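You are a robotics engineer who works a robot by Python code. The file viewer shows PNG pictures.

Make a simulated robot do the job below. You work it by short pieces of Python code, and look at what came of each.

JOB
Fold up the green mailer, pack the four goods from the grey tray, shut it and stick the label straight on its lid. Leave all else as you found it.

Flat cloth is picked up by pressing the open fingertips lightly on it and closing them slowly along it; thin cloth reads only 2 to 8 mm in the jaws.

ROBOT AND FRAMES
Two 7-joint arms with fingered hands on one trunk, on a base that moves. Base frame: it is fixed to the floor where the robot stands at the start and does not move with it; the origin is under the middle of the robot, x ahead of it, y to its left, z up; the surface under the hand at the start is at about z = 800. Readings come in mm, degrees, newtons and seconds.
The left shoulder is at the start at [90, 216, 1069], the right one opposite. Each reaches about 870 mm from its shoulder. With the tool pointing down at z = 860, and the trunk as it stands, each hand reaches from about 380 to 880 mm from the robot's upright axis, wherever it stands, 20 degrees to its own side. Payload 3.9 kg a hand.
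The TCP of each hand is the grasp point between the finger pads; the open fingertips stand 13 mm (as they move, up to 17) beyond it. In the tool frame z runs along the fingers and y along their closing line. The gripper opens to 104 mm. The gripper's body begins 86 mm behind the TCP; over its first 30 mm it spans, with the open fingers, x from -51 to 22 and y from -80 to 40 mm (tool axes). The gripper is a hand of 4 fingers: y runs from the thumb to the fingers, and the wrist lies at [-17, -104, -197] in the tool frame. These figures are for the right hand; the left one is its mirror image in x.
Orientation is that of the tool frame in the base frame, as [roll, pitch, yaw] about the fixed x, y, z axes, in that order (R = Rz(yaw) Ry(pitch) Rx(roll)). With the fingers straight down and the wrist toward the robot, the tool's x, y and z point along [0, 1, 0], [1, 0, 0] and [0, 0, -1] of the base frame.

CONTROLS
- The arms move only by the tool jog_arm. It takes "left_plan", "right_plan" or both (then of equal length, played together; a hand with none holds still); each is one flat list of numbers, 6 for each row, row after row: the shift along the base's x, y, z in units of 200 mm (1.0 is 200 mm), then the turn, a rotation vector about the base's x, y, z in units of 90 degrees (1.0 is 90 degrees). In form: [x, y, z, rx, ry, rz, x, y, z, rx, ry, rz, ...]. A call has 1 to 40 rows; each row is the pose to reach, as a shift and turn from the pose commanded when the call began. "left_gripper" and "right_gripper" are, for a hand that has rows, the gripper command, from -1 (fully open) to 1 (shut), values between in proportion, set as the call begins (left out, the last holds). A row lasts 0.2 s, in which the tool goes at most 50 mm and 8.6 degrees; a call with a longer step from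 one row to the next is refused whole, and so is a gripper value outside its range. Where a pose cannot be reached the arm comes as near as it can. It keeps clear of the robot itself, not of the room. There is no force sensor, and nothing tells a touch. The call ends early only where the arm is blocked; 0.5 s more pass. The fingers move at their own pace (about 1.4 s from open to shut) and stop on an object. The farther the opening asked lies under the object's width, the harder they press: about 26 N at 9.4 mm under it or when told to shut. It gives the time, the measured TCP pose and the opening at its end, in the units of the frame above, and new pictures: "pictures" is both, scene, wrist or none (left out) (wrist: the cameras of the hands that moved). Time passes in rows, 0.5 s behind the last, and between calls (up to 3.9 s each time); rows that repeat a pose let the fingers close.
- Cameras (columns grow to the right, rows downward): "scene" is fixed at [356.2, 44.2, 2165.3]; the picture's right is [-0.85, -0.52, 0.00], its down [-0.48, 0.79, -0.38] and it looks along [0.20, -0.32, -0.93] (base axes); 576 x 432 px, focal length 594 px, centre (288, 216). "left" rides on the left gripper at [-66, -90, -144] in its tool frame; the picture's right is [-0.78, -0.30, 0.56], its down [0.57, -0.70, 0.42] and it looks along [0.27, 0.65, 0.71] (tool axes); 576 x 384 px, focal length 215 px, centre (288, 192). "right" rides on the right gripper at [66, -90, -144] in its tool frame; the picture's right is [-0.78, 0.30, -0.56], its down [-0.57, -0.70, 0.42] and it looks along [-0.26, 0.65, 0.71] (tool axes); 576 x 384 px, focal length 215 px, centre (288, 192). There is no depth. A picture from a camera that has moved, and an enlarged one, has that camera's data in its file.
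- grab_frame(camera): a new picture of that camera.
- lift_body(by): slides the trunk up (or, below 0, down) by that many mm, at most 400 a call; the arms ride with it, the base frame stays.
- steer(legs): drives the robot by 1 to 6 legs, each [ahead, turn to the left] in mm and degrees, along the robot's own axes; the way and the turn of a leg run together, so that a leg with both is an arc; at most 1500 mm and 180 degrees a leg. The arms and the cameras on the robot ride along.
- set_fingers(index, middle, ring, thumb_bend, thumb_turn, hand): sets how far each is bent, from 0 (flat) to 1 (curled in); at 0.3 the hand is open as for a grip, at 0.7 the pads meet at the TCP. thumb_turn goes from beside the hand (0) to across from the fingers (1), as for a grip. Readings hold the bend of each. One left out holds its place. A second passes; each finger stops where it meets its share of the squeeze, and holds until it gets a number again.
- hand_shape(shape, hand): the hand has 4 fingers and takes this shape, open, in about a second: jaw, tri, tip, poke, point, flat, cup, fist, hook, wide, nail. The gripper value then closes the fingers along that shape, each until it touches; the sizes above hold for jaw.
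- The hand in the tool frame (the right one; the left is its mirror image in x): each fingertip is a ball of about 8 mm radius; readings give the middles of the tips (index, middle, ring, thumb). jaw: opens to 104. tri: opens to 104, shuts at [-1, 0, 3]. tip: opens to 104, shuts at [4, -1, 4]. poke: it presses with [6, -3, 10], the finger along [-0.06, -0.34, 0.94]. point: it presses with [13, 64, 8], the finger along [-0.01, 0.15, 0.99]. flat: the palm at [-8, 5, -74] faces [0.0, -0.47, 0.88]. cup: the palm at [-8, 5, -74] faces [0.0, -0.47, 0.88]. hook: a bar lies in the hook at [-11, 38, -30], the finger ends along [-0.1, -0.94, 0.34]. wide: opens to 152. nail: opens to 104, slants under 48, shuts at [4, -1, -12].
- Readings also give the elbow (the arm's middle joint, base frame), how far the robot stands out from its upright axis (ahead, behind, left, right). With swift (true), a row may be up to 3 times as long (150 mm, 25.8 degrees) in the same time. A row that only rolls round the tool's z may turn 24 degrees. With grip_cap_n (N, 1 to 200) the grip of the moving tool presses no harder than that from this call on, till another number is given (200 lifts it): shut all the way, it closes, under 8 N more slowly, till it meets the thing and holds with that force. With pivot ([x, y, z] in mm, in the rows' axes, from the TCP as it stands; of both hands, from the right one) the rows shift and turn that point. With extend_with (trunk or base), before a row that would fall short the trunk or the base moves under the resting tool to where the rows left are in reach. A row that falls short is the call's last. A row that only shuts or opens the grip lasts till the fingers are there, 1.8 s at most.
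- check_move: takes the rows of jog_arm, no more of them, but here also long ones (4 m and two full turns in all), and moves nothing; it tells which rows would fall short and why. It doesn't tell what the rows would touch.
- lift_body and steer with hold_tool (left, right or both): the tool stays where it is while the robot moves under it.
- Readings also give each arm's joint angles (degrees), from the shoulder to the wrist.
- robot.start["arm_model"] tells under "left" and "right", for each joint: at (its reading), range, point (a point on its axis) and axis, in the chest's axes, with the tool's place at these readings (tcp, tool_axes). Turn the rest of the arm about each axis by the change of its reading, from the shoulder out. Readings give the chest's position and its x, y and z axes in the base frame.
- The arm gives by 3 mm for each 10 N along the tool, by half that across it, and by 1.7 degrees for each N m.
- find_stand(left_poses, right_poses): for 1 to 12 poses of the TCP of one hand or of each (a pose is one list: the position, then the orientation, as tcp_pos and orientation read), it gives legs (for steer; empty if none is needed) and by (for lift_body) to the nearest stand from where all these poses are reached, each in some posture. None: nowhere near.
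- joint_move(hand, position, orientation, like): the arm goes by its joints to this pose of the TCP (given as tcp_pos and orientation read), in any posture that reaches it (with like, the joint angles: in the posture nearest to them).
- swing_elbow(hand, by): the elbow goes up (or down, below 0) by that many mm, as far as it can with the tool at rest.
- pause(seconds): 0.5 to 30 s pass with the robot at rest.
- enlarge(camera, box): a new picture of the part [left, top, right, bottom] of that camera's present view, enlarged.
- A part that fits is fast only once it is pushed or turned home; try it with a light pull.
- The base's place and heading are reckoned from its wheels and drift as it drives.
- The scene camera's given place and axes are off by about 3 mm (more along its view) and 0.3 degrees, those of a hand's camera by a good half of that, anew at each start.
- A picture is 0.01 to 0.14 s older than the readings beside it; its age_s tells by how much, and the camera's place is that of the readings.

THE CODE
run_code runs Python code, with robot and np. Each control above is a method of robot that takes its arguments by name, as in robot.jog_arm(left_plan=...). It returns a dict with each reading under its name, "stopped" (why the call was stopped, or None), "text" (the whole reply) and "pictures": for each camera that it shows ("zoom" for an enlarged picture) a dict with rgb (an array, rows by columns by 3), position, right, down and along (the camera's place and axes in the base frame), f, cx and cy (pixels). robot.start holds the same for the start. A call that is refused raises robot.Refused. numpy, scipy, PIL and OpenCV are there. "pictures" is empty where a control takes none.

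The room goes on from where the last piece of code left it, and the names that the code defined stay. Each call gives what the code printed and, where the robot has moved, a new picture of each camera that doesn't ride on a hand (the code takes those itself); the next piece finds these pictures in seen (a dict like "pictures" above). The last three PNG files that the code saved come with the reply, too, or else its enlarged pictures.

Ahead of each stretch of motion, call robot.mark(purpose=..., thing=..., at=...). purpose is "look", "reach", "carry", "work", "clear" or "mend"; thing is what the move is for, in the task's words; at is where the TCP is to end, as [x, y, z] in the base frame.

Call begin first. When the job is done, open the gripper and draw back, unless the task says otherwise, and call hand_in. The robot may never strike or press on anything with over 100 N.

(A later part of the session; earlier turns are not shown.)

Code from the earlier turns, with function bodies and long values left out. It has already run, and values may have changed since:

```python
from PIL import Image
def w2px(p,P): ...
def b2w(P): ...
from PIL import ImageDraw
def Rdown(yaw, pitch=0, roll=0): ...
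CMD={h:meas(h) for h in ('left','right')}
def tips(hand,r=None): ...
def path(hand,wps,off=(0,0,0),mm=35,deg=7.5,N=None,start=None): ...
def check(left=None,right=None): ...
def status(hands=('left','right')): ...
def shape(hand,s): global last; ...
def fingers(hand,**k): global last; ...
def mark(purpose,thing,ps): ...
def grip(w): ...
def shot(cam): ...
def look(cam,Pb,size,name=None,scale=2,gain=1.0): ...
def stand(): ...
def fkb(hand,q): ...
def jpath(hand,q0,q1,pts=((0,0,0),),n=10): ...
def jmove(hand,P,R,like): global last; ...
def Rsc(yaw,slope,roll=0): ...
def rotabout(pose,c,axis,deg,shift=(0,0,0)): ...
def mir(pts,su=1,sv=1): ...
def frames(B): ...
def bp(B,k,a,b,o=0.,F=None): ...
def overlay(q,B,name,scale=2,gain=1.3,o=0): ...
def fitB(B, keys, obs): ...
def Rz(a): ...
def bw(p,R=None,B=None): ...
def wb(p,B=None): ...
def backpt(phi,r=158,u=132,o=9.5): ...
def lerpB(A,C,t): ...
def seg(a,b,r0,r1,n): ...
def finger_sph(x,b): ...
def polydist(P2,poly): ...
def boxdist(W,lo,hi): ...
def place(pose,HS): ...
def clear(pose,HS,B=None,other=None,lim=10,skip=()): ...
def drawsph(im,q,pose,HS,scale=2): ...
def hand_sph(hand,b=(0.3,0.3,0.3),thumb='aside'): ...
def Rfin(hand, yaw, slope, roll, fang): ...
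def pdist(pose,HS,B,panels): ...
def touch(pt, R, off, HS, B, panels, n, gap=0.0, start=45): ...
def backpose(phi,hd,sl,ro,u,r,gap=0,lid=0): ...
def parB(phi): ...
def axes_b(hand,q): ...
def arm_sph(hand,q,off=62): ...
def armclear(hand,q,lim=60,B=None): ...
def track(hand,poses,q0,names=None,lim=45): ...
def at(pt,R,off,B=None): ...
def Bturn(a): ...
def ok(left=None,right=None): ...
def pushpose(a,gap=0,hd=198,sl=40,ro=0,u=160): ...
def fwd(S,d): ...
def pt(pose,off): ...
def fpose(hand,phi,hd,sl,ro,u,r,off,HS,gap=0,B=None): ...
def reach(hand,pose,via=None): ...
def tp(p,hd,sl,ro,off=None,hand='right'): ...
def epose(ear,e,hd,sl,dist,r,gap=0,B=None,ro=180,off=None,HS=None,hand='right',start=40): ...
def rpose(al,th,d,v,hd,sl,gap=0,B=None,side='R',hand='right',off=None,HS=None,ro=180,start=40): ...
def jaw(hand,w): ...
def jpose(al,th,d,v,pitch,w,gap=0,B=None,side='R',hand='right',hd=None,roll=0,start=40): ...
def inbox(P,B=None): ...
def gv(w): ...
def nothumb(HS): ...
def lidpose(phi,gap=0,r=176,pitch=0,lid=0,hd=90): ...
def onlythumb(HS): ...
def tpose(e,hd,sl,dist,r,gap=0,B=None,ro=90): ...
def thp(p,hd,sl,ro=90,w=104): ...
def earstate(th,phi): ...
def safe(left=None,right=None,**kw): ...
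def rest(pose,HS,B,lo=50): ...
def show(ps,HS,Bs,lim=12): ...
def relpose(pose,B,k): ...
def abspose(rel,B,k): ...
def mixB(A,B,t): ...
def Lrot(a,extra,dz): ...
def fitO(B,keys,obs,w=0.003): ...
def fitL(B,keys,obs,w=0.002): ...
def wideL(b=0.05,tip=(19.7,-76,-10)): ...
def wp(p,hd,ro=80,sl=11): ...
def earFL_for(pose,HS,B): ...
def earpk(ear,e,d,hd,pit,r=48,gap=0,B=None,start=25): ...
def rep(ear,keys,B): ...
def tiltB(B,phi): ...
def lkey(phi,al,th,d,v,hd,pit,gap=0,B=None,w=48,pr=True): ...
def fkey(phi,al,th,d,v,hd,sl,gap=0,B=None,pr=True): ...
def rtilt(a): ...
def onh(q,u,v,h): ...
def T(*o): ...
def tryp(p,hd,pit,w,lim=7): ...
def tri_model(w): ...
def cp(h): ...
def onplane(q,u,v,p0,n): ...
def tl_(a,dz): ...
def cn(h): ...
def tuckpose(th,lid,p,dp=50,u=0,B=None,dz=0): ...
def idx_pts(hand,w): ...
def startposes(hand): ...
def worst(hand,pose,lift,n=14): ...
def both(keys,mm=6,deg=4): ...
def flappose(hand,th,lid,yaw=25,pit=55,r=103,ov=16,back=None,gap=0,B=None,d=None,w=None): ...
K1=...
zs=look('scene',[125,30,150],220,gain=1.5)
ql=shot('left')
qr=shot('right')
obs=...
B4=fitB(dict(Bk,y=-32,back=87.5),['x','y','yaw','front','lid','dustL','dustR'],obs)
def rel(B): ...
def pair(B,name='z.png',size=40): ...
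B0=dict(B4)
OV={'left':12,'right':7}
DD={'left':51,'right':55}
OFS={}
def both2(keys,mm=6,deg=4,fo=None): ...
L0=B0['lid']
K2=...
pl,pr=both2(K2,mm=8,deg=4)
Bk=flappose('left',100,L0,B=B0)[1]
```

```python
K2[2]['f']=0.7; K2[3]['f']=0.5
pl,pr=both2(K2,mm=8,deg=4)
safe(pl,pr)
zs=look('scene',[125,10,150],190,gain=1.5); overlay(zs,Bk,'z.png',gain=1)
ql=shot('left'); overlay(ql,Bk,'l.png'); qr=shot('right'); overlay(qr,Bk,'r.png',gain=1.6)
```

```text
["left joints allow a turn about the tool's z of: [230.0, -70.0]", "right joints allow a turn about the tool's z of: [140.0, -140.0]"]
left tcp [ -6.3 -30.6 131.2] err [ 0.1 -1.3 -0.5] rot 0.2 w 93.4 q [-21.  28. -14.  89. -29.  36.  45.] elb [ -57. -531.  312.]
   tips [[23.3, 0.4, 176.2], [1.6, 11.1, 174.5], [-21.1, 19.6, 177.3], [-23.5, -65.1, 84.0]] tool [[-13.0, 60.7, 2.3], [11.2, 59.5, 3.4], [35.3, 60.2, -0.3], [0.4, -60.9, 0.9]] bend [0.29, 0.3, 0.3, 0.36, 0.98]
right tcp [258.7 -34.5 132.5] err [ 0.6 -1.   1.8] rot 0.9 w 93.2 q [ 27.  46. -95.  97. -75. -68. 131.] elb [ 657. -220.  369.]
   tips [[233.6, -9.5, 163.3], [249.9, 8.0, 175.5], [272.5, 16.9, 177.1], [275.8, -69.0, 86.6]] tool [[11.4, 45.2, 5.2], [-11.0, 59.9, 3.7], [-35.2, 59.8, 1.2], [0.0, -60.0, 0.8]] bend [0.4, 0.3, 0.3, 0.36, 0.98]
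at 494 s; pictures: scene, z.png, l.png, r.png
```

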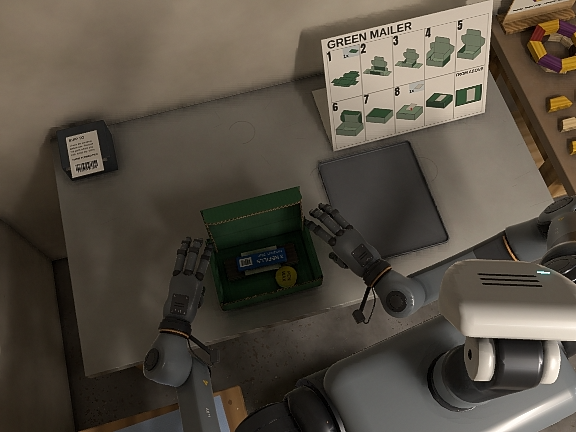

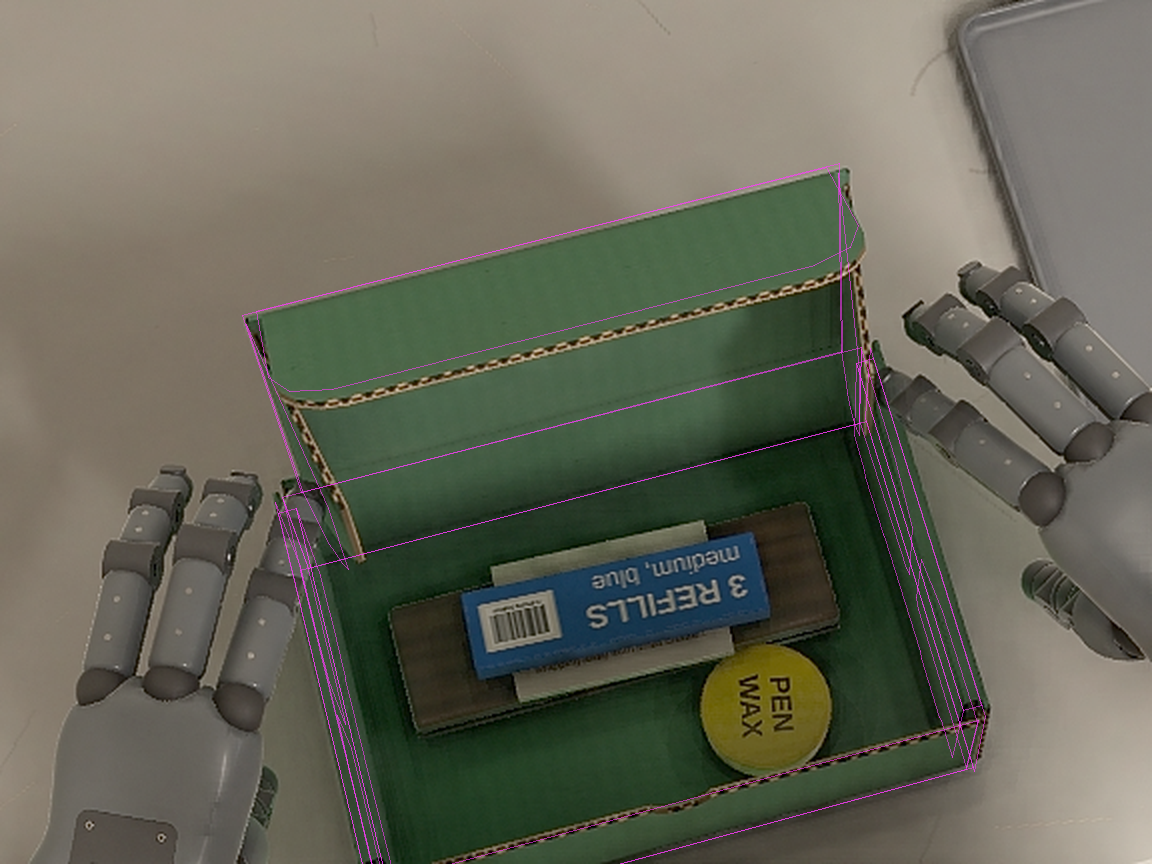

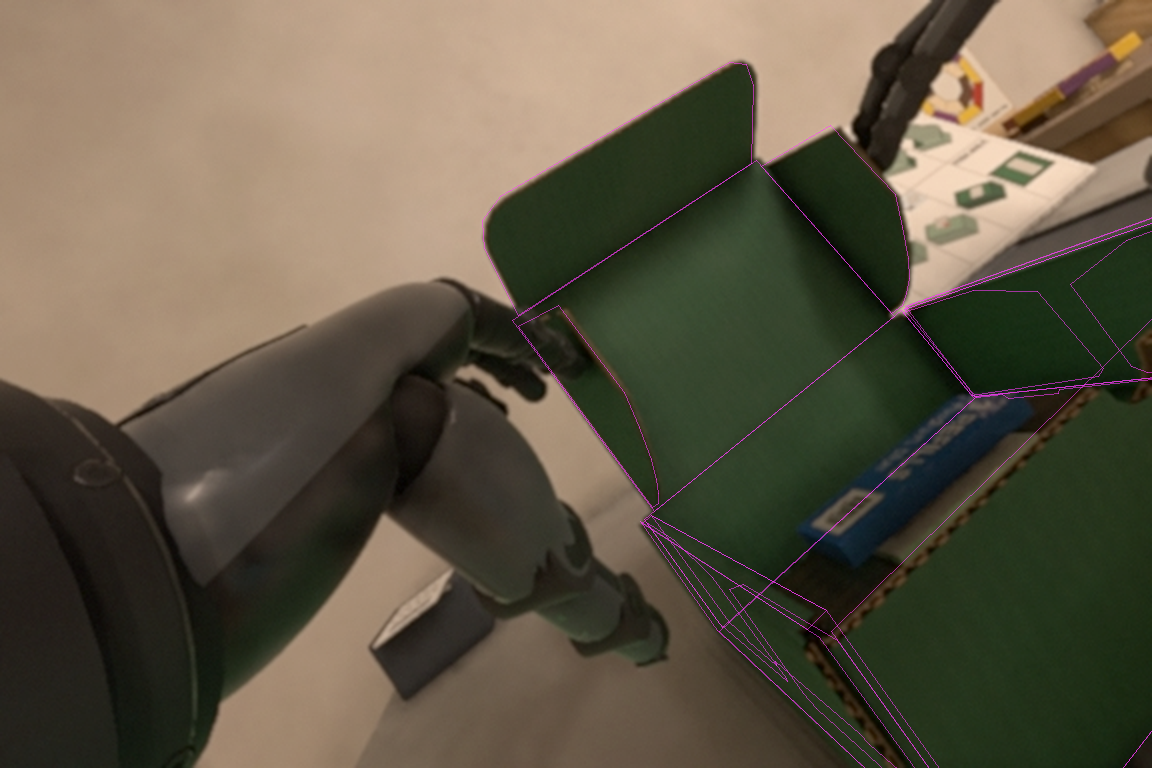

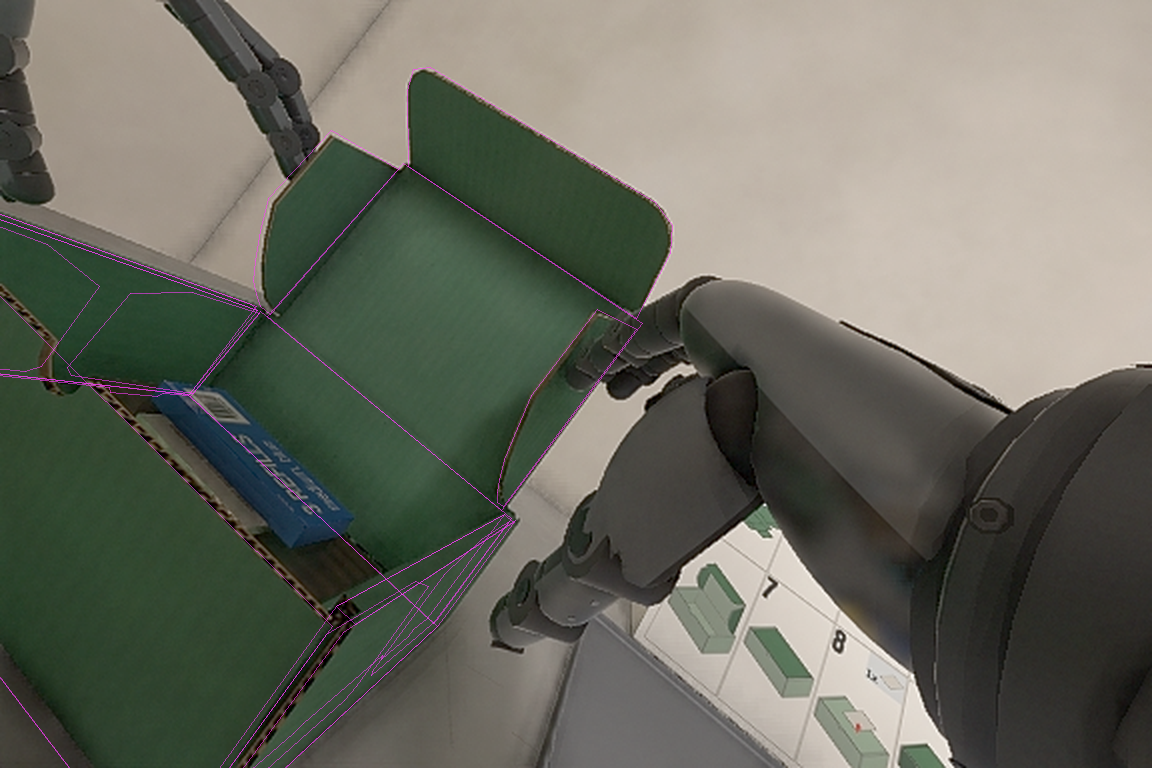

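```python
last=robot.pause(seconds=0.5); status()
zs=look('scene',[125,10,150],190,gain=1.5); ql=shot('left'); qr=shot('right')
obs=[(zs,'dustL',-173,267,335,495),(zs,'dustL',-173,214,361,560),(zs,'lid',-107,296,247,319),(zs,'lid',107,296,848,170),(zs,'dustR',173,267,868,366),(zs,'dustR',173,214,865,436),(zs,'outR',193.5,76.5,878,343),(zs,'front',114.5,-150.5,980,720),(zs,'outL',-193.5,76.5,277,497),
(ql,'dustR',173,267,838,128),(ql,'dustR',173,214,897,190),(ql,'dustL',-173,267,565,308),(qr,'dustL',-173,267,331,136),(qr,'dustL',-173,214,272,203),(qr,'dustR',173,267,597,313),(qr,'lid',-107,296,406,165)]
B5=fitB(dict(Bk),['x','y','yaw','front','lid','dustL','dustR'],obs)
rel(B5); pair(B5); overlay(qr,B5,'r.png',gain=1.6)
```

```text
left tcp [ -6.4 -30.9 131.1] err [-0.  -1.5 -0.6] rot 0.2 w 92.2 q [-21.  28. -14.  89. -29.  36.  45.] elb [ -57. -531.  312.]
   tips [[18.7, -4.6, 167.6], [1.4, 10.7, 174.5], [-21.3, 19.1, 177.4], [-23.6, -65.2, 83.8]] tool [[-11.1, 50.2, 3.2], [11.2, 59.5, 3.4], [35.3, 60.2, -0.3], [0.4, -60.9, 0.9]] bend [0.37, 0.3, 0.3, 0.36, 0.98]
right tcp [258.8 -34.6 132.9] err [ 0.7 -1.1  2.2] rot 0.8 w 92.2 q [ 27.  46. -95.  96. -75. -68. 131.] elb [ 656. -219.  373.]
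   tips [[233.5, -7.2, 166.8], [250.1, 7.8, 175.9], [272.7, 16.7, 177.6], [275.9, -69.1, 86.9]] tool [[10.5, 49.0, 5.0], [-11.0, 59.9, 3.7], [-35.2, 59.8, 1.2], [0.0, -60.0, 0.8]] bend [0.37, 0.3, 0.3, 0.36, 0.98]
{'x': 128.8, 'y': -31.7, 'yaw': -0.5, 'front': 87.2, 'lid': -1.4, 'dustL': 100.9, 'dustR': 99.6} res mm [3.9 2.9 1.7 1.7 2.3 0.5 1.6 0.3 1.3 4.6 2.7 2.3 2.3 1.7 1.1 0.6]
left d 56.5 r 87.4 off -14.7 tip-edge [-16.2   7.2  -0.5] tip box [-110.3   26.1  167.6]
right d 58.3 r 86.6 off -7.9 tip-edge [ 9.2  6.6 -0.5] tip box [104.5  25.4 166.8]
at 497 s; pictures: scene, z.png, r.png
```

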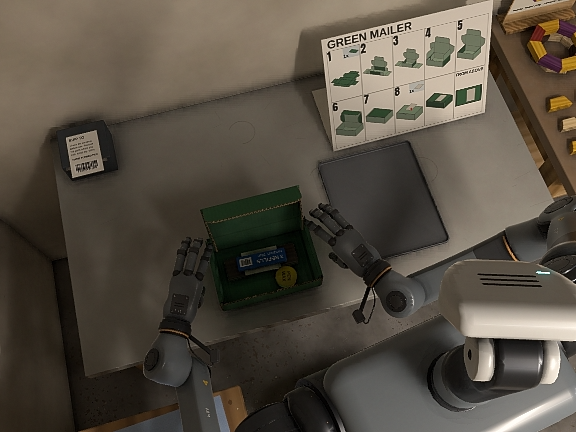

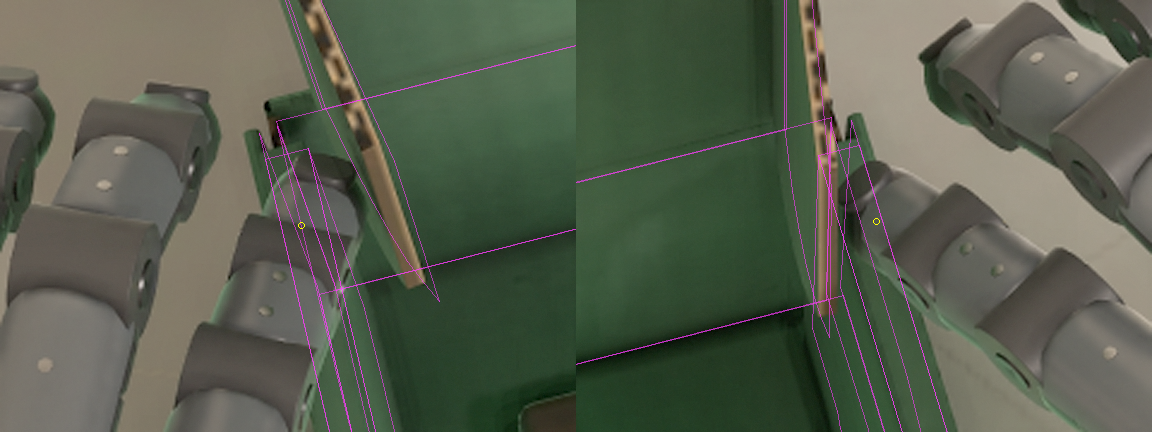

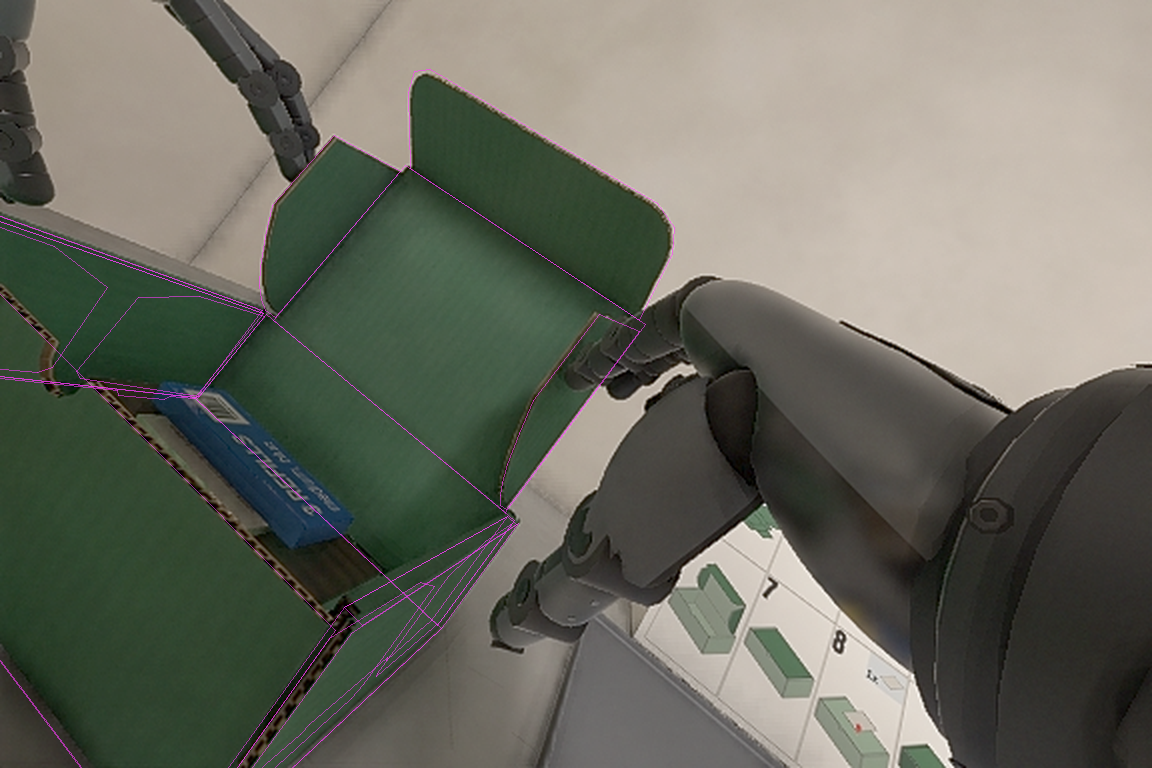

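```python
fingers('left',index=0.3); print(last['clock'],last['left_fingertips'][0],last['right_fingertips'][0],last['left_bend'],last['right_bend'])
fingers('right',index=0.3); print(last['clock'],last['left_fingertips'][0],last['right_fingertips'][0],last['left_bend'],last['right_bend'])
zs=look('scene',[125,10,150],190,gain=1.5); overlay(zs,B5,'s.png',gain=1); rel(B5); pair(B5)
```

```text
500.1 [-12.2, 54.2, 3.5] [11.5, 48.1, 5.8] [0.33, 0.3, 0.3, 0.36, 0.98] [0.37, 0.3, 0.3, 0.36, 0.98]
501.4 [-11.3, 52.1, 4.3] [10.6, 43.0, 6.6] [0.35, 0.3, 0.3, 0.36, 0.98] [0.39, 0.3, 0.3, 0.36, 0.98]
left d 54.9 r 88.7 off -13.2 tip-edge [-15.1   9.   -0.6] tip box [-109.1   27.9  168.7]
right d 60.2 r 80.4 off -9.5 tip-edge [10.4  4.5 -0.3] tip box [105.7  22.8 160.8]
at 502 s; pictures: scene, s.png, z.png
```

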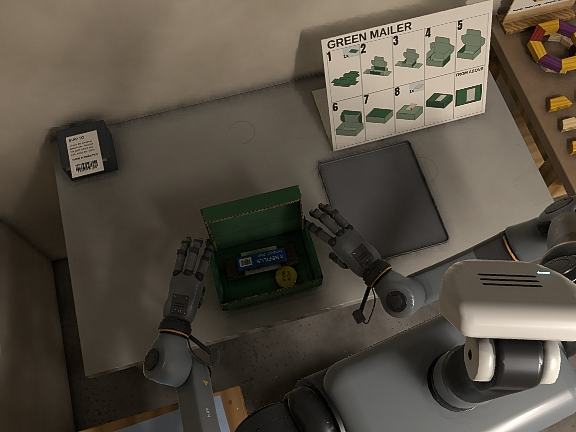

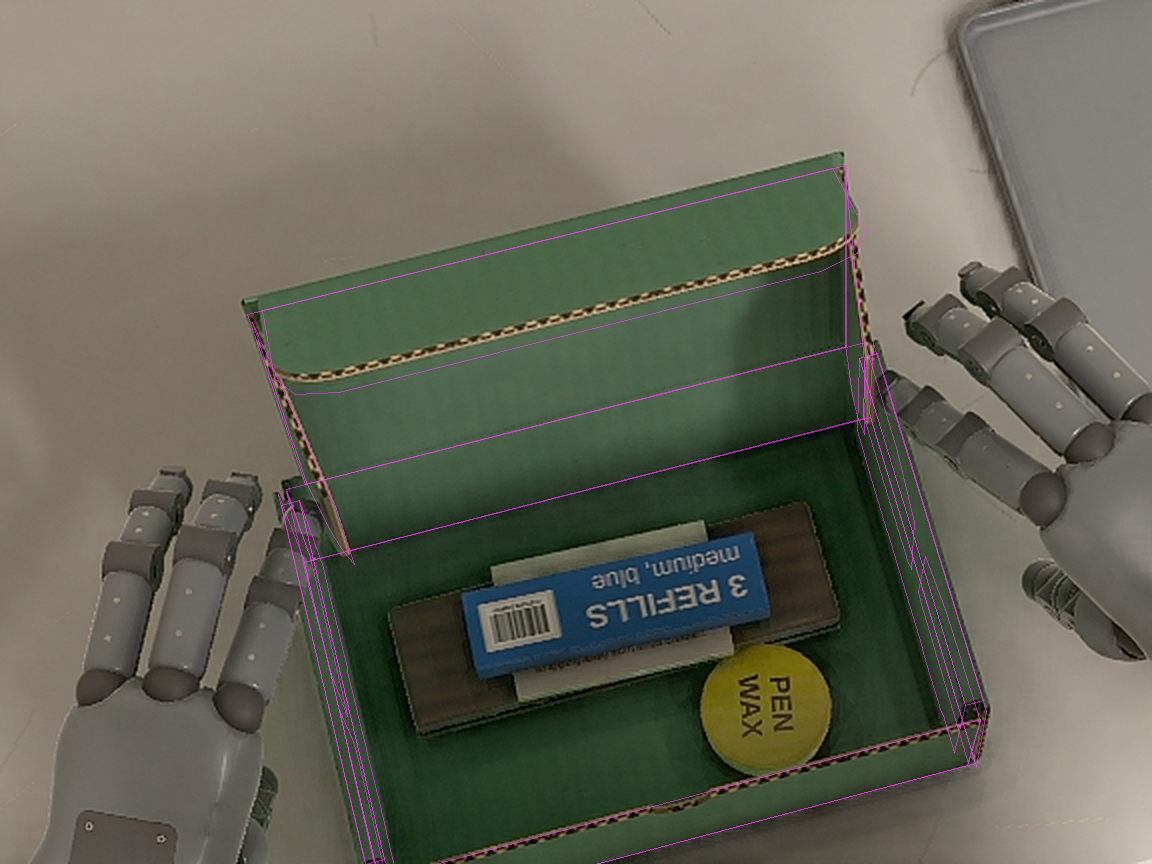

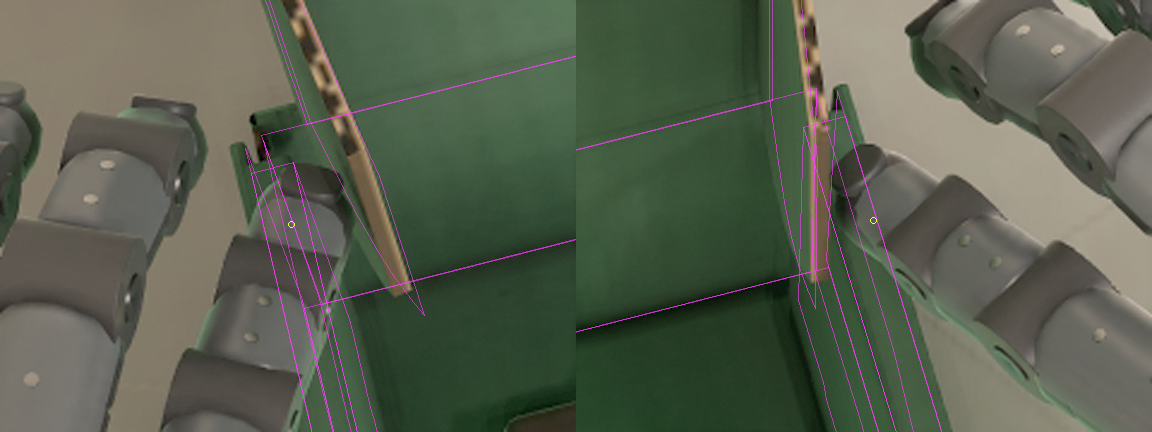

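```python
B0=dict(B5,x=128.3,y=-32.5,back=87.5,lid=-2,tuck=55); BX=dict(B0)
WR=62
def roofpose(hand,th,lid,hd,pit,roll=0,d=36,r=113,gap=0,back=None,B=None,w=None):
    w=w or WR; B=B or B0; su=1 if hand=='right' else -1; k='dustR' if su>0 else 'dustL'
    Bk=dict(B,dustR=th,dustL=th,lid=lid)
    if back is not None: Bk['back']=back
    R=Rz(Bk['yaw'])@Rdown(90+su*hd,pit,su*roll)
    T_=bp(Bk,k,su*(106.5+d),150+r,-(9.3+gap)); return (T_-R@np.array([0,-w/2-8,3.]),R),Bk
def ftips(hand,w):
    s=1 if hand=='right' else -1
    return np.array([[s*10,w/2+8,4],[-s*11,w/2+8,4],[-s*33,w/2+8,0],[0,-w/2-8,3]])
def lidco(pose,hand,Bk,w=None):
    F=frames(Bk)['lid']; W=pose[0]+ftips(hand,w or WR)@pose[1].T
    return ((W-F[1])@F[0]-[0,150,0])
for lid,cands in [(-2,[(40,0,0),(45,0,0),(50,0,0),(45,15,0),(45,0,15),(45,0,-15),(50,15,-15)]),(30,[(45,10,0),(50,15,0),(55,20,0),(55,20,-15),(55,20,15)]),(62,[(45,25,0),(55,30,0),(65,30,0),(55,25,-15),(55,25,15)])]:
    for hd,pit,ro in cands:
        p,Bk=roofpose('right',98,lid,hd,pit,ro)
        print(lid,(hd,pit,ro),lidco(p,'right',Bk)[:3].round().tolist(),{k:v for k,v in clear(p,jaw('right',WR)[0],Bk,lim=10).items()})
```

```text
-2 (40, 0, 0) [[53.0, 116.0, -16.0], [69.0, 117.0, -30.0], [86.0, 122.0, -44.0]] {'index/lid': 1, 'indextip/lid': 5, 'index/tuck': 2, 'thumb/tuck': -3, 'thumb/dustR': 0, 'thumbtip/dustR': -1}
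-2 (45, 0, 0) [[48.0, 116.0, -11.0], [63.0, 117.0, -26.0], [79.0, 122.0, -41.0]] {'index/lid': -4, 'indextip/lid': 0, 'index/tuck': -3, 'thumb/tuck': -2, 'thumb/dustR': 0, 'thumbtip/dustR': -1}
-2 (50, 0, 0) [[45.0, 115.0, -5.0], [58.0, 117.0, -22.0], [72.0, 122.0, -38.0]] {'index/lid': -10, 'indextip/lid': -6, 'index/tuck': -8, 'thumb/tuck': -2, 'thumb/dustR': 0, 'thumbtip/dustR': -1}
-2 (45, 15, 0) [[50.0, 136.0, -8.0], [65.0, 137.0, -23.0], [81.0, 142.0, -37.0]] {'index/lid': -6, 'indextip/lid': -4, 'index/tuck': -6, 'indextip/tuck': 2, 'thumb/dustR': 3, 'thumbtip/dustR': 0}
-2 (45, 0, 15) [[49.0, 118.0, -11.0], [63.0, 114.0, -26.0], [79.0, 114.0, -42.0]] {'index/lid': 0, 'indextip/lid': 0, 'index/tuck': 1, 'thumb/tuck': 10, 'thumb/dustR': 2, 'thumbtip/dustR': -1}
-2 (45, 0, -15) [[49.0, 113.0, -12.0], [63.0, 120.0, -26.0], [78.0, 130.0, -39.0]] {'index/lid': -10, 'indextip/lid': 0, 'index/tuck': -10, 'thumb/tuck': -9, 'palm/tuck': 7, 'thumb/dustR': -2, 'thumbtip/dustR': -1}
-2 (50, 15, -15) [[43.0, 132.0, 1.0], [56.0, 139.0, -14.0], [70.0, 149.0, -28.0]] {'index/lid': -5, 'indextip/lid': -7, 'middle/lid': 4, 'middletip/lid': 4, 'index/tuck': -12, 'indextip/tuck': 5, 'middle/tuck': 4, 'middletip/tuck': 6, 'palm/tuck': 3, 'thumb/dustR': 1, 'thumbtip/dustR': -1}
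30 (45, 10, 0) [[49.0, 102.0, -11.0], [64.0, 95.0, -24.0], [80.0, 92.0, -39.0]] {'index/lid': 3, 'indextip/lid': 0, 'thumb/tuck': 6, 'thumb/dustR': 1, 'thumbtip/dustR': -1}
30 (50, 15, 0) [[46.0, 111.0, -8.0], [60.0, 104.0, -23.0], [75.0, 100.0, -39.0]] {'index/lid': -1, 'indextip/lid': -3, 'index/tuck': 6, 'thumb/dustR': 2, 'thumbtip/dustR': -1}
30 (55, 20, 0) [[45.0, 120.0, -5.0], [57.0, 112.0, -20.0], [70.0, 108.0, -37.0]] {'index/lid': -4, 'indextip/lid': -6, 'index/tuck': -1, 'thumb/dustR': 4, 'thumbtip/dustR': 0}
30 (55, 20, -15) [[41.0, 119.0, 1.0], [53.0, 117.0, -16.0], [65.0, 118.0, -35.0]] {'index/lid': -12, 'indextip/lid': -7, 'middle/lid': 9, 'middletip/lid': 7, 'index/tuck': -12, 'thumb/tuck': 7, 'thumb/dustR': 2, 'thumbtip/dustR': -1}
30 (55, 20, 15) [[49.0, 119.0, -11.0], [60.0, 106.0, -23.0], [74.0, 97.0, -38.0]] {'index/lid': 3, 'indextip/lid': 0, 'index/tuck': 10, 'thumb/dustR': 5, 'thumbtip/dustR': 0}
62 (45, 25, 0) [[53.0, 92.0, -13.0], [68.0, 79.0, -20.0], [85.0, 69.0, -31.0]] {'index/lid': 7, 'indextip/lid': 2, 'thumb/dustR': 3, 'thumbtip/dustR': 0}
62 (55, 30, 0) [[49.0, 106.0, -12.0], [61.0, 91.0, -20.0], [76.0, 78.0, -32.0]] {'index/lid': 6, 'indextip/lid': 1, 'thumb/dustR': 5, 'thumbtip/dustR': 0}
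62 (65, 30, 0) [[45.0, 115.0, -6.0], [54.0, 99.0, -16.0], [65.0, 84.0, -28.0]] {'index/lid': 0, 'indextip/lid': -5, 'middletip/lid': 6, 'thumb/dustR': 5, 'thumbtip/dustR': 0}
62 (55, 25, -15) [[42.0, 105.0, -1.0], [54.0, 93.0, -14.0], [67.0, 85.0, -30.0]] {'index/lid': -6, 'indextip/lid': -9, 'middletip/lid': 5, 'index/tuck': 9, 'thumb/dustR': 2, 'thumbtip/dustR': -1}
62 (55, 25, 15) [[52.0, 96.0, -12.0], [63.0, 79.0, -16.0], [77.0, 63.0, -23.0]] {'index/lid': 8, 'indextip/lid': 2, 'middletip/lid': 7, 'thumb/dustR': 5, 'thumbtip/dustR': 0}
at 502 s; pictures: none, as the robot has not moved
```

```python
from scipy.optimize import brentq
def roofsolve(hand,th,lid,pit,roll,fg=0,**kw):
    def f(hd):
        p,Bk=roofpose(hand,th,lid,hd,pit,roll,**kw); return lidco(p,hand,Bk)[0,2]+9.3+fg
    hd=brentq(f,20,80); p,Bk=roofpose(hand,th,lid,hd,pit,roll,**kw); return p,Bk,hd
SW=[dict(th=98,lid=-2,pit=0,roll=21,r=115,fg=1.5),dict(th=99,lid=7,pit=3,roll=19,r=111,back=88),dict(th=100,lid=21,pit=8,roll=17,r=108,back=88.5),dict(th=100,lid=40,pit=16,roll=14,r=107,back=89),dict(th=100,lid=60,pit=26,roll=10,r=107,back=89)]
RP={}
for h in ('left','right'):
    RP[h]=[]
    for kk in SW:
        p,Bk,hd=roofsolve(h,**kk); RP[h].append(p)
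        if h=='right': print(kk['lid'],round(hd,1),inbox(p[0]).round(),lidco(p,h,Bk)[0].round(),clear(p,jaw(h,WR)[0],Bk,lim=10,other=(RP['left'][len(RP[h])-1],jaw('left',WR)[0])))
hd0=roofsolve('right',**SW[0])[2]
Brest=dict(B0,dustL=51,dustR=51)
TR={}
for h in ('left','right'):
    su=1 if h=='right' else -1; P,R=CMD[h]; Q=Rz(B0['yaw'])
    A=roofpose(h,51,-2,hd0,0,21,r=115,gap=5)[0]
    w1=(P+Q@[su*30,4,0],R); w2=(P+Q@[su*62,16,4],R)
    w3=(A[0]+Q@[su*78,-12,-6],Q@Rdown(90+su*34,22,su*10)); w4=(A[0]+Q@[su*35,8,0],A[1])
    TR[h]=(path(h,[w1,w2],mm=22),[w3,w4,A])
pl2=path('left',TR['left'][1],start=TR['left'][0][-1],mm=24,deg=7); pr2=path('right',TR['right'][1],start=TR['right'][0][-1],mm=24,deg=7)
print(len(pl2),len(pr2))
for i,(a,b) in enumerate(zip(pl2,pr2)):
    w=max(62,104-14*i); print(inbox(b[0]).round(),clear(a,jaw('left',w)[0],Brest,lim=10),clear(b,jaw('right',w)[0],Brest,lim=10))
print(ok(TR['left'][0]+pl2+path('left',RP['left'],start=pl2[-1],N=20),TR['right'][0]+pr2+path('right',RP['right'],start=pr2[-1],N=20)))
for h,ps in (('left',pl2),('right',pr2)): track(h,ps[1::3]+RP[h],last[h+'_joint angles'])
```

```text
-2 45.2 [ 84.  79. 197.] [ 49. 121. -11.] {'index/lid': 1, 'indextip/lid': -1, 'index/tuck': 3, 'thumb/dustR': 3, 'thumbtip/dustR': 0}
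7 47.9 [ 82.  58. 189.] [ 47. 113.  -9.] {'index/lid': 0, 'indextip/lid': -2, 'index/tuck': 6, 'thumb/dustR': 3, 'thumbtip/dustR': 0}
21 49.8 [ 82.  32. 174.] [ 46. 105.  -9.] {'index/lid': 2, 'indextip/lid': -2, 'thumb/dustR': 3, 'thumbtip/dustR': 0}
40 52.9 [ 82.   5. 150.] [46. 98. -9.] {'index/lid': 3, 'indextip/lid': -1, 'middletip/lid': 10, 'thumb/dustR': 4, 'thumbtip/dustR': 0}
60 59.3 [ 82. -14. 119.] [47. 97. -9.] {'index/lid': 5, 'indextip/lid': -1, 'middletip/lid': 6, 'thumb/dustR': 5, 'thumbtip/dustR': 0}
11 11
[192.  30. 146.] {} {}
[192.  44. 157.] {} {}
[192.  59. 169.] {} {}
[191.  73. 180.] {} {}
[190.  85. 190.] {} {}
[180.  90. 191.] {} {}
[171.  94. 192.] {} {}
[161.  99. 194.] {} {}
[152. 103. 195.] {} {}
[135. 102. 195.] {} {}
[113.  97. 195.] {'thumb/dustL': 8, 'thumbtip/dustL': 5} {'thumb/dustR': 8, 'thumbtip/dustR': 5}
every row is in reach
0 0.0 [ -9.  48. -20.  86. -29.  31.  68.] elb [-151. -474.  360.] wr [-188. -150.  246.] {}
1 0.0 [ 22.  73. -55.  86. -19.  27.  89.] elb [-219. -374.  472.] wr [-192.  -60.  329.] {}
2 0.0 [ 49.  69. -78.  72. -31.  43. 110.] elb [-202. -291.  504.] wr [-170.   22.  364.] {}
3 0.0 [ 56.  63. -83.  70. -38.  48. 120.] elb [-183. -256.  508.] wr [-119.   54.  373.] {}
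4 0.0 [ 58.  65. -87.  78. -38.  43. 123.] elb [-189. -260.  520.] wr [-90.  36. 374.] {}
5 0.0 [ 54.  68. -85.  84. -37.  39. 118.] elb [-199. -280.  516.] wr [-91.   9. 364.] {}
6 0.0 [ 45.  72. -80.  90. -34.  34. 108.] elb [-211. -311.  505.] wr [-98. -30. 341.] {}
7 0.0 [ 29.  72. -70.  93. -27.  31.  90.] elb [-216. -354.  474.] wr [-111.  -75.  301.] {}
8 0.0 [ 16.  65. -60.  88. -22.  38.  69.] elb [-203. -386.  429.] wr [-129. -103.  245.] {}
0 0.0 [ 12.  61. -68. 107. -73. -37. 129.] elb [ 721. -274.  402.] wr [ 440. -156.  246.] {}
1 0.0 [ 14.  61. -56. 117.  -9. -25.  76.] elb [ 721. -264.  409.] wr [448. -65. 330.] {}
2 0.0 [ 30.  59. -57. 115.  48. -34.  36.] elb [ 696. -199.  430.] wr [427.  17. 364.] {}
3 0.0 [ 36.  49. -55. 108.  61. -45.  27.] elb [ 652. -168.  411.] wr [377.  49. 373.] {}
4 0.0 [ 35.  44. -55. 109.  54. -48.  31.] elb [ 636. -169.  395.] wr [347.  32. 374.] {}
5 0.0 [ 29.  43. -54. 112.  47. -48.  30.] elb [ 639. -192.  375.] wr [348.   5. 363.] {}
6 0.0 [ 20.  41. -52. 116.  36. -45.  28.] elb [ 644. -232.  349.] wr [354. -34. 341.] {}
7 0.0 [ 19.  47. -64. 116.  16. -28.  43.] elb [ 669. -241.  363.] wr [367. -79. 301.] {}
8 0.0 [ 13.  46. -66. 106. -16.  -8.  62.] elb [ 672. -270.  350.] wr [ 385. -107.  245.] {}
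at 502 s; pictures: scene
```

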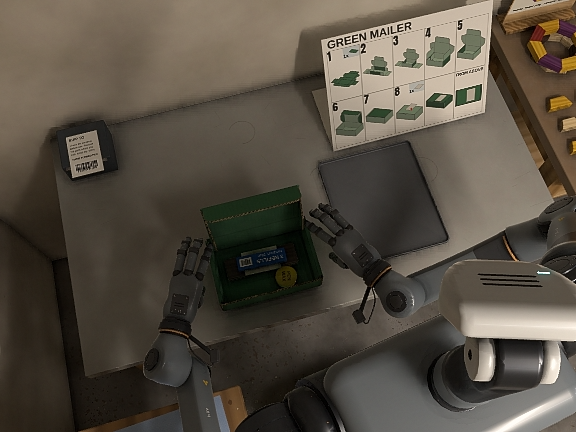

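```python
mark('reach','dust flaps and lid of the mailer',pr2)
safe(TR['left'][0],TR['right'][0],quiet=True)
safe(pl2,pr2,lg=gv(WR),rg=gv(WR))
zs=look('scene',[125,10,150],220,gain=1.5); overlay(zs,Brest,'z.png',gain=1)
ql=shot('left'); overlay(ql,Brest,'l.png'); qr=shot('right'); overlay(qr,Brest,'r.png',gain=1.6)
```

```text
["left joints allow a turn about the tool's z of: [230.0, -100.0]", "right joints allow a turn about the tool's z of: [160.0, -200.0]"]
["left joints allow a turn about the tool's z of: [50.0, -30.0]", "right joints allow a turn about the tool's z of: [180.0, -110.0]"]
left tcp [ 16.6  63.9 195.2] err [ 0.8 -1.3 -0.2] rot 0.4 w 62.2 q [ 48.  60. -69.  67. -50.  53. 124.] elb [-178. -269.  481.]
   tips [[52.4, 83.9, 194.8], [37.9, 97.5, 186.9], [23.1, 112.9, 182.8], [-11.0, 35.4, 192.3]] tool [[-10.0, 39.6, 4.1], [11.4, 38.8, 4.5], [32.8, 39.0, 0.8], [0.1, -39.6, 3.1]] bend [0.46, 0.46, 0.46, 0.46, 0.99]
right tcp [243.6  61.  197.6] err [ 1.1 -2.2  2.2] rot 0.8 w 61.8 q [  84.   54. -120.   96.   -8.    5.  127.] elb [613. -87. 588.]
   tips [[208.2, 80.8, 196.3], [222.1, 94.7, 188.8], [237.5, 110.1, 184.5], [271.0, 32.4, 195.8]] tool [[9.8, 39.1, 4.7], [-11.2, 39.1, 4.7], [-33.1, 39.1, 0.9], [0.2, -39.5, 2.4]] bend [0.46, 0.46, 0.46, 0.47, 1.0]
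at 506 s; pictures: scene, z.png, l.png, r.png
```

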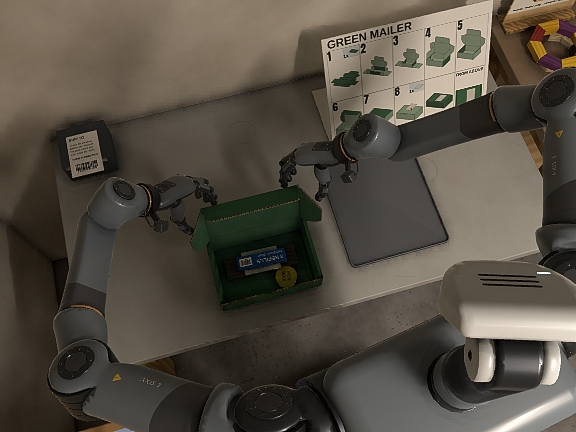

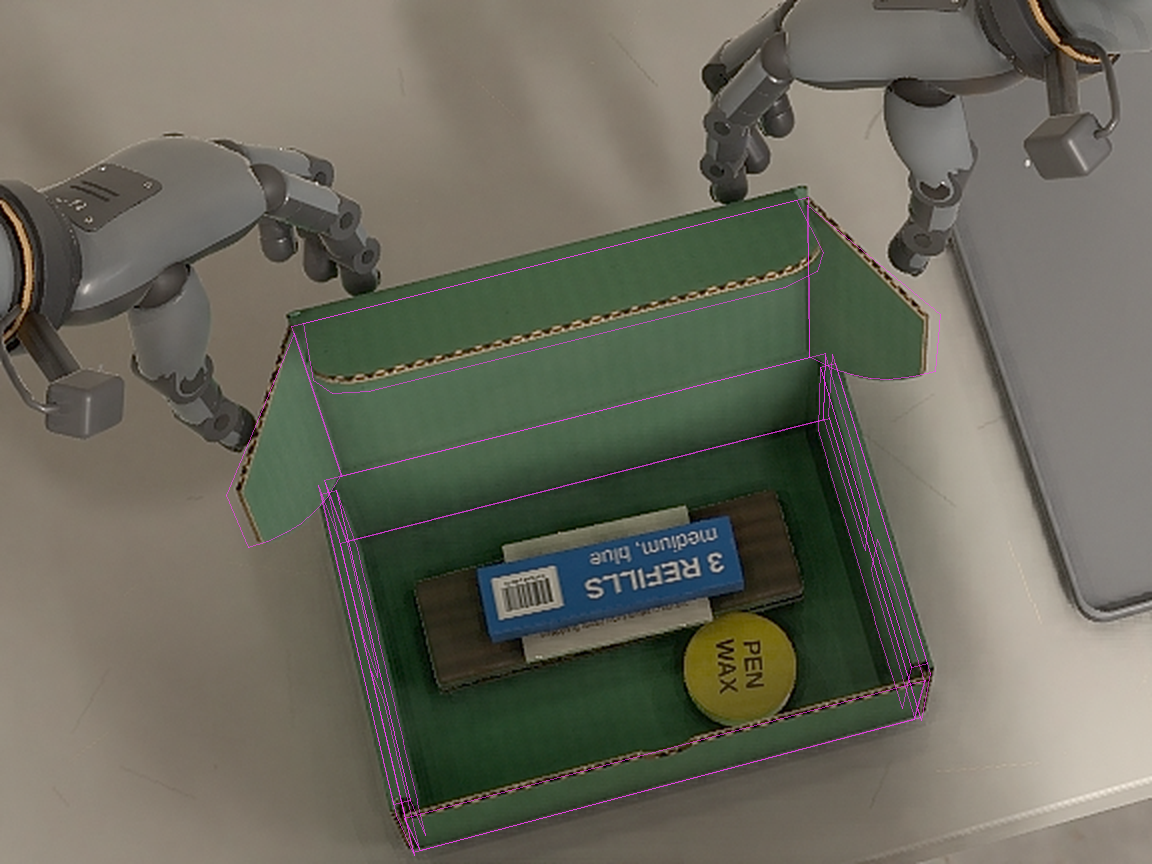

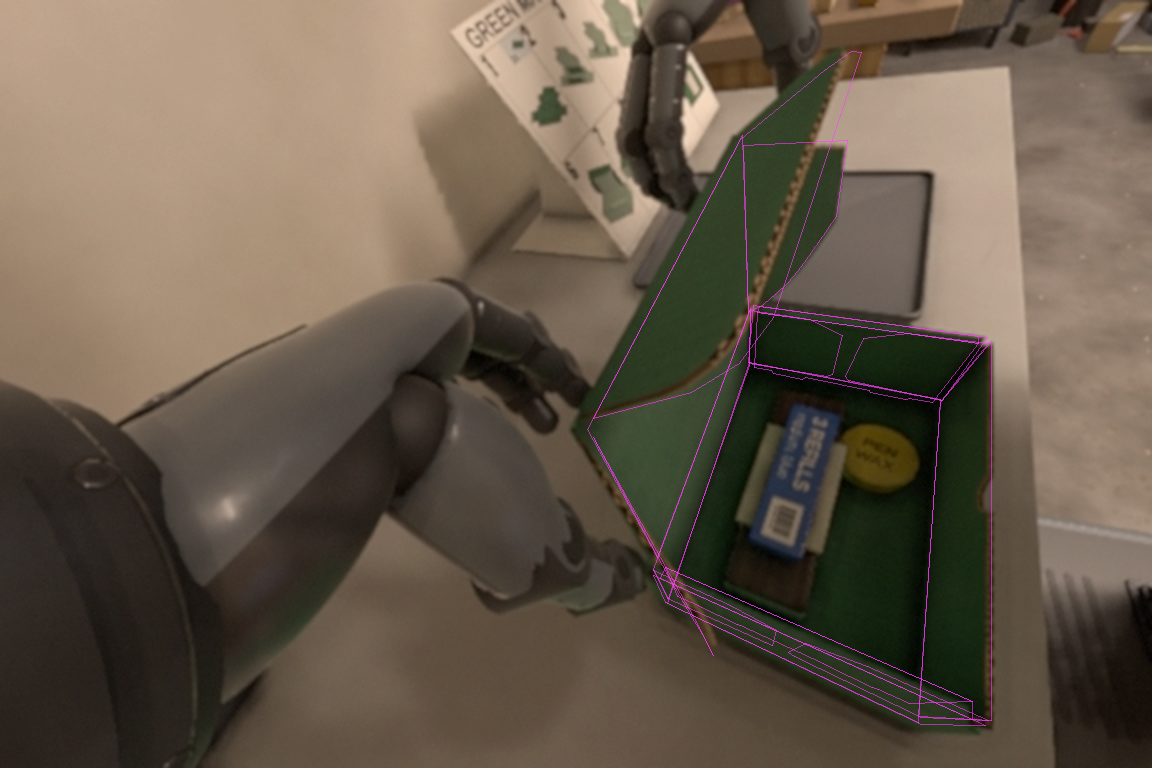

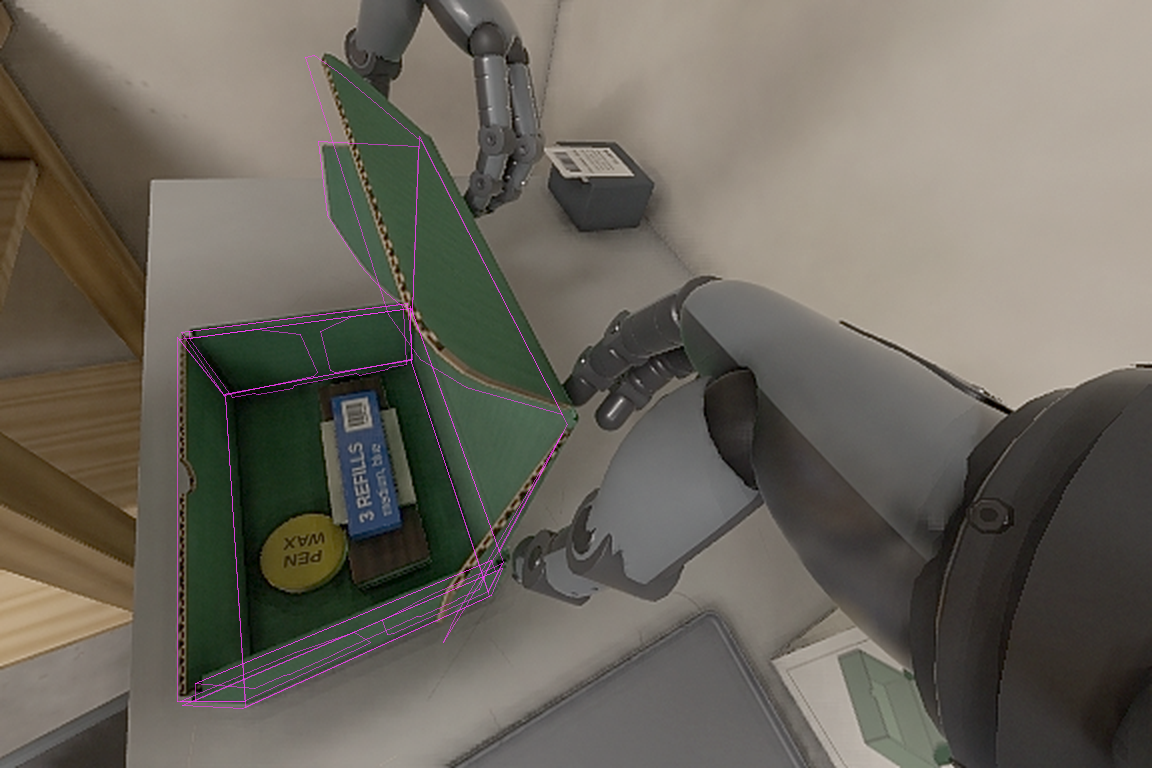

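```python
B0=dict(B0,y=-33.2,lid=-2.5); BX=dict(B0)
def seqs(W,mm=8,deg=4):
    out={h:[] for h in W}; st={h:CMD[h] for h in W}
    for i in range(len(W['right'])):
        n=max(len(path(h,[W[h][i]],mm=mm,deg=deg,start=st[h])) for h in W)
        for h in W: out[h]+=path(h,[W[h][i]],mm=mm,deg=deg,N=n,start=st[h]); st[h]=W[h][i]
    return out['left'],out['right']
W={}
for h in ('left','right'):
    bias=np.array([-1.,1.5,-2.]) if h=='right' else np.array([-0.5,1,0.])
    ks=[roofpose(h,58,-2.5,hd0,0,21,r=115)[0],roofpose(h,78,-2.5,hd0,0,21,r=115)[0]]+[roofsolve(h,**kk)[0] for kk in SW]
    W[h]=[(p[0]+bias,p[1]) for p in ks]
WSW=W
pl,pr=seqs({h:W[h][:5] for h in W})
mark('work','lid of the mailer',W['right'][-1][0])
safe(pl,pr)
Bk=roofsolve('right',**SW[2])[1]
zs=look('scene',[125,10,150],220,gain=1.5); overlay(zs,Bk,'z.png',gain=1)
ql=shot('left'); overlay(ql,Bk,'l.png'); qr=shot('right'); overlay(qr,Bk,'r.png',gain=1.6)
```

```text
["left joints allow a turn about the tool's z of: [310.0, -30.0]", "right joints allow a turn about the tool's z of: [140.0, -360.0]"]
left tcp [ 46.4   0.8 173.9] err [ 0.1 -0.2 -0. ] rot 0.2 w 63.1 q [ 33.  68. -62.  87. -50.  41. 117.] elb [-206. -331.  467.]
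   tips [[82.9, 19.1, 178.2], [69.4, 34.3, 171.6], [55.4, 50.7, 168.9], [18.3, -27.1, 166.5]] tool [[-10.0, 39.6, 4.1], [11.4, 38.8, 4.5], [32.8, 39.0, 0.8], [-1.2, -40.2, 2.4]] bend [0.46, 0.46, 0.46, 0.45, 0.99]
right tcp [210.5  -1.1 173.6] err [ 1.1 -1.2  1.7] rot 0.5 w 58.0 q [  74.   55. -114.  106.  -21.  -11.  127.] elb [627. -98. 546.]
   tips [[175.7, 16.9, 177.3], [189.2, 30.8, 171.2], [206.0, 43.9, 167.3], [236.1, -27.1, 165.4]] tool [[9.5, 37.9, 4.1], [-10.8, 36.6, 4.2], [-31.9, 32.7, 1.2], [0.7, -37.2, 3.8]] bend [0.47, 0.48, 0.51, 0.46, 1.0]
at 509 s; pictures: scene, z.png, l.png, r.png
```

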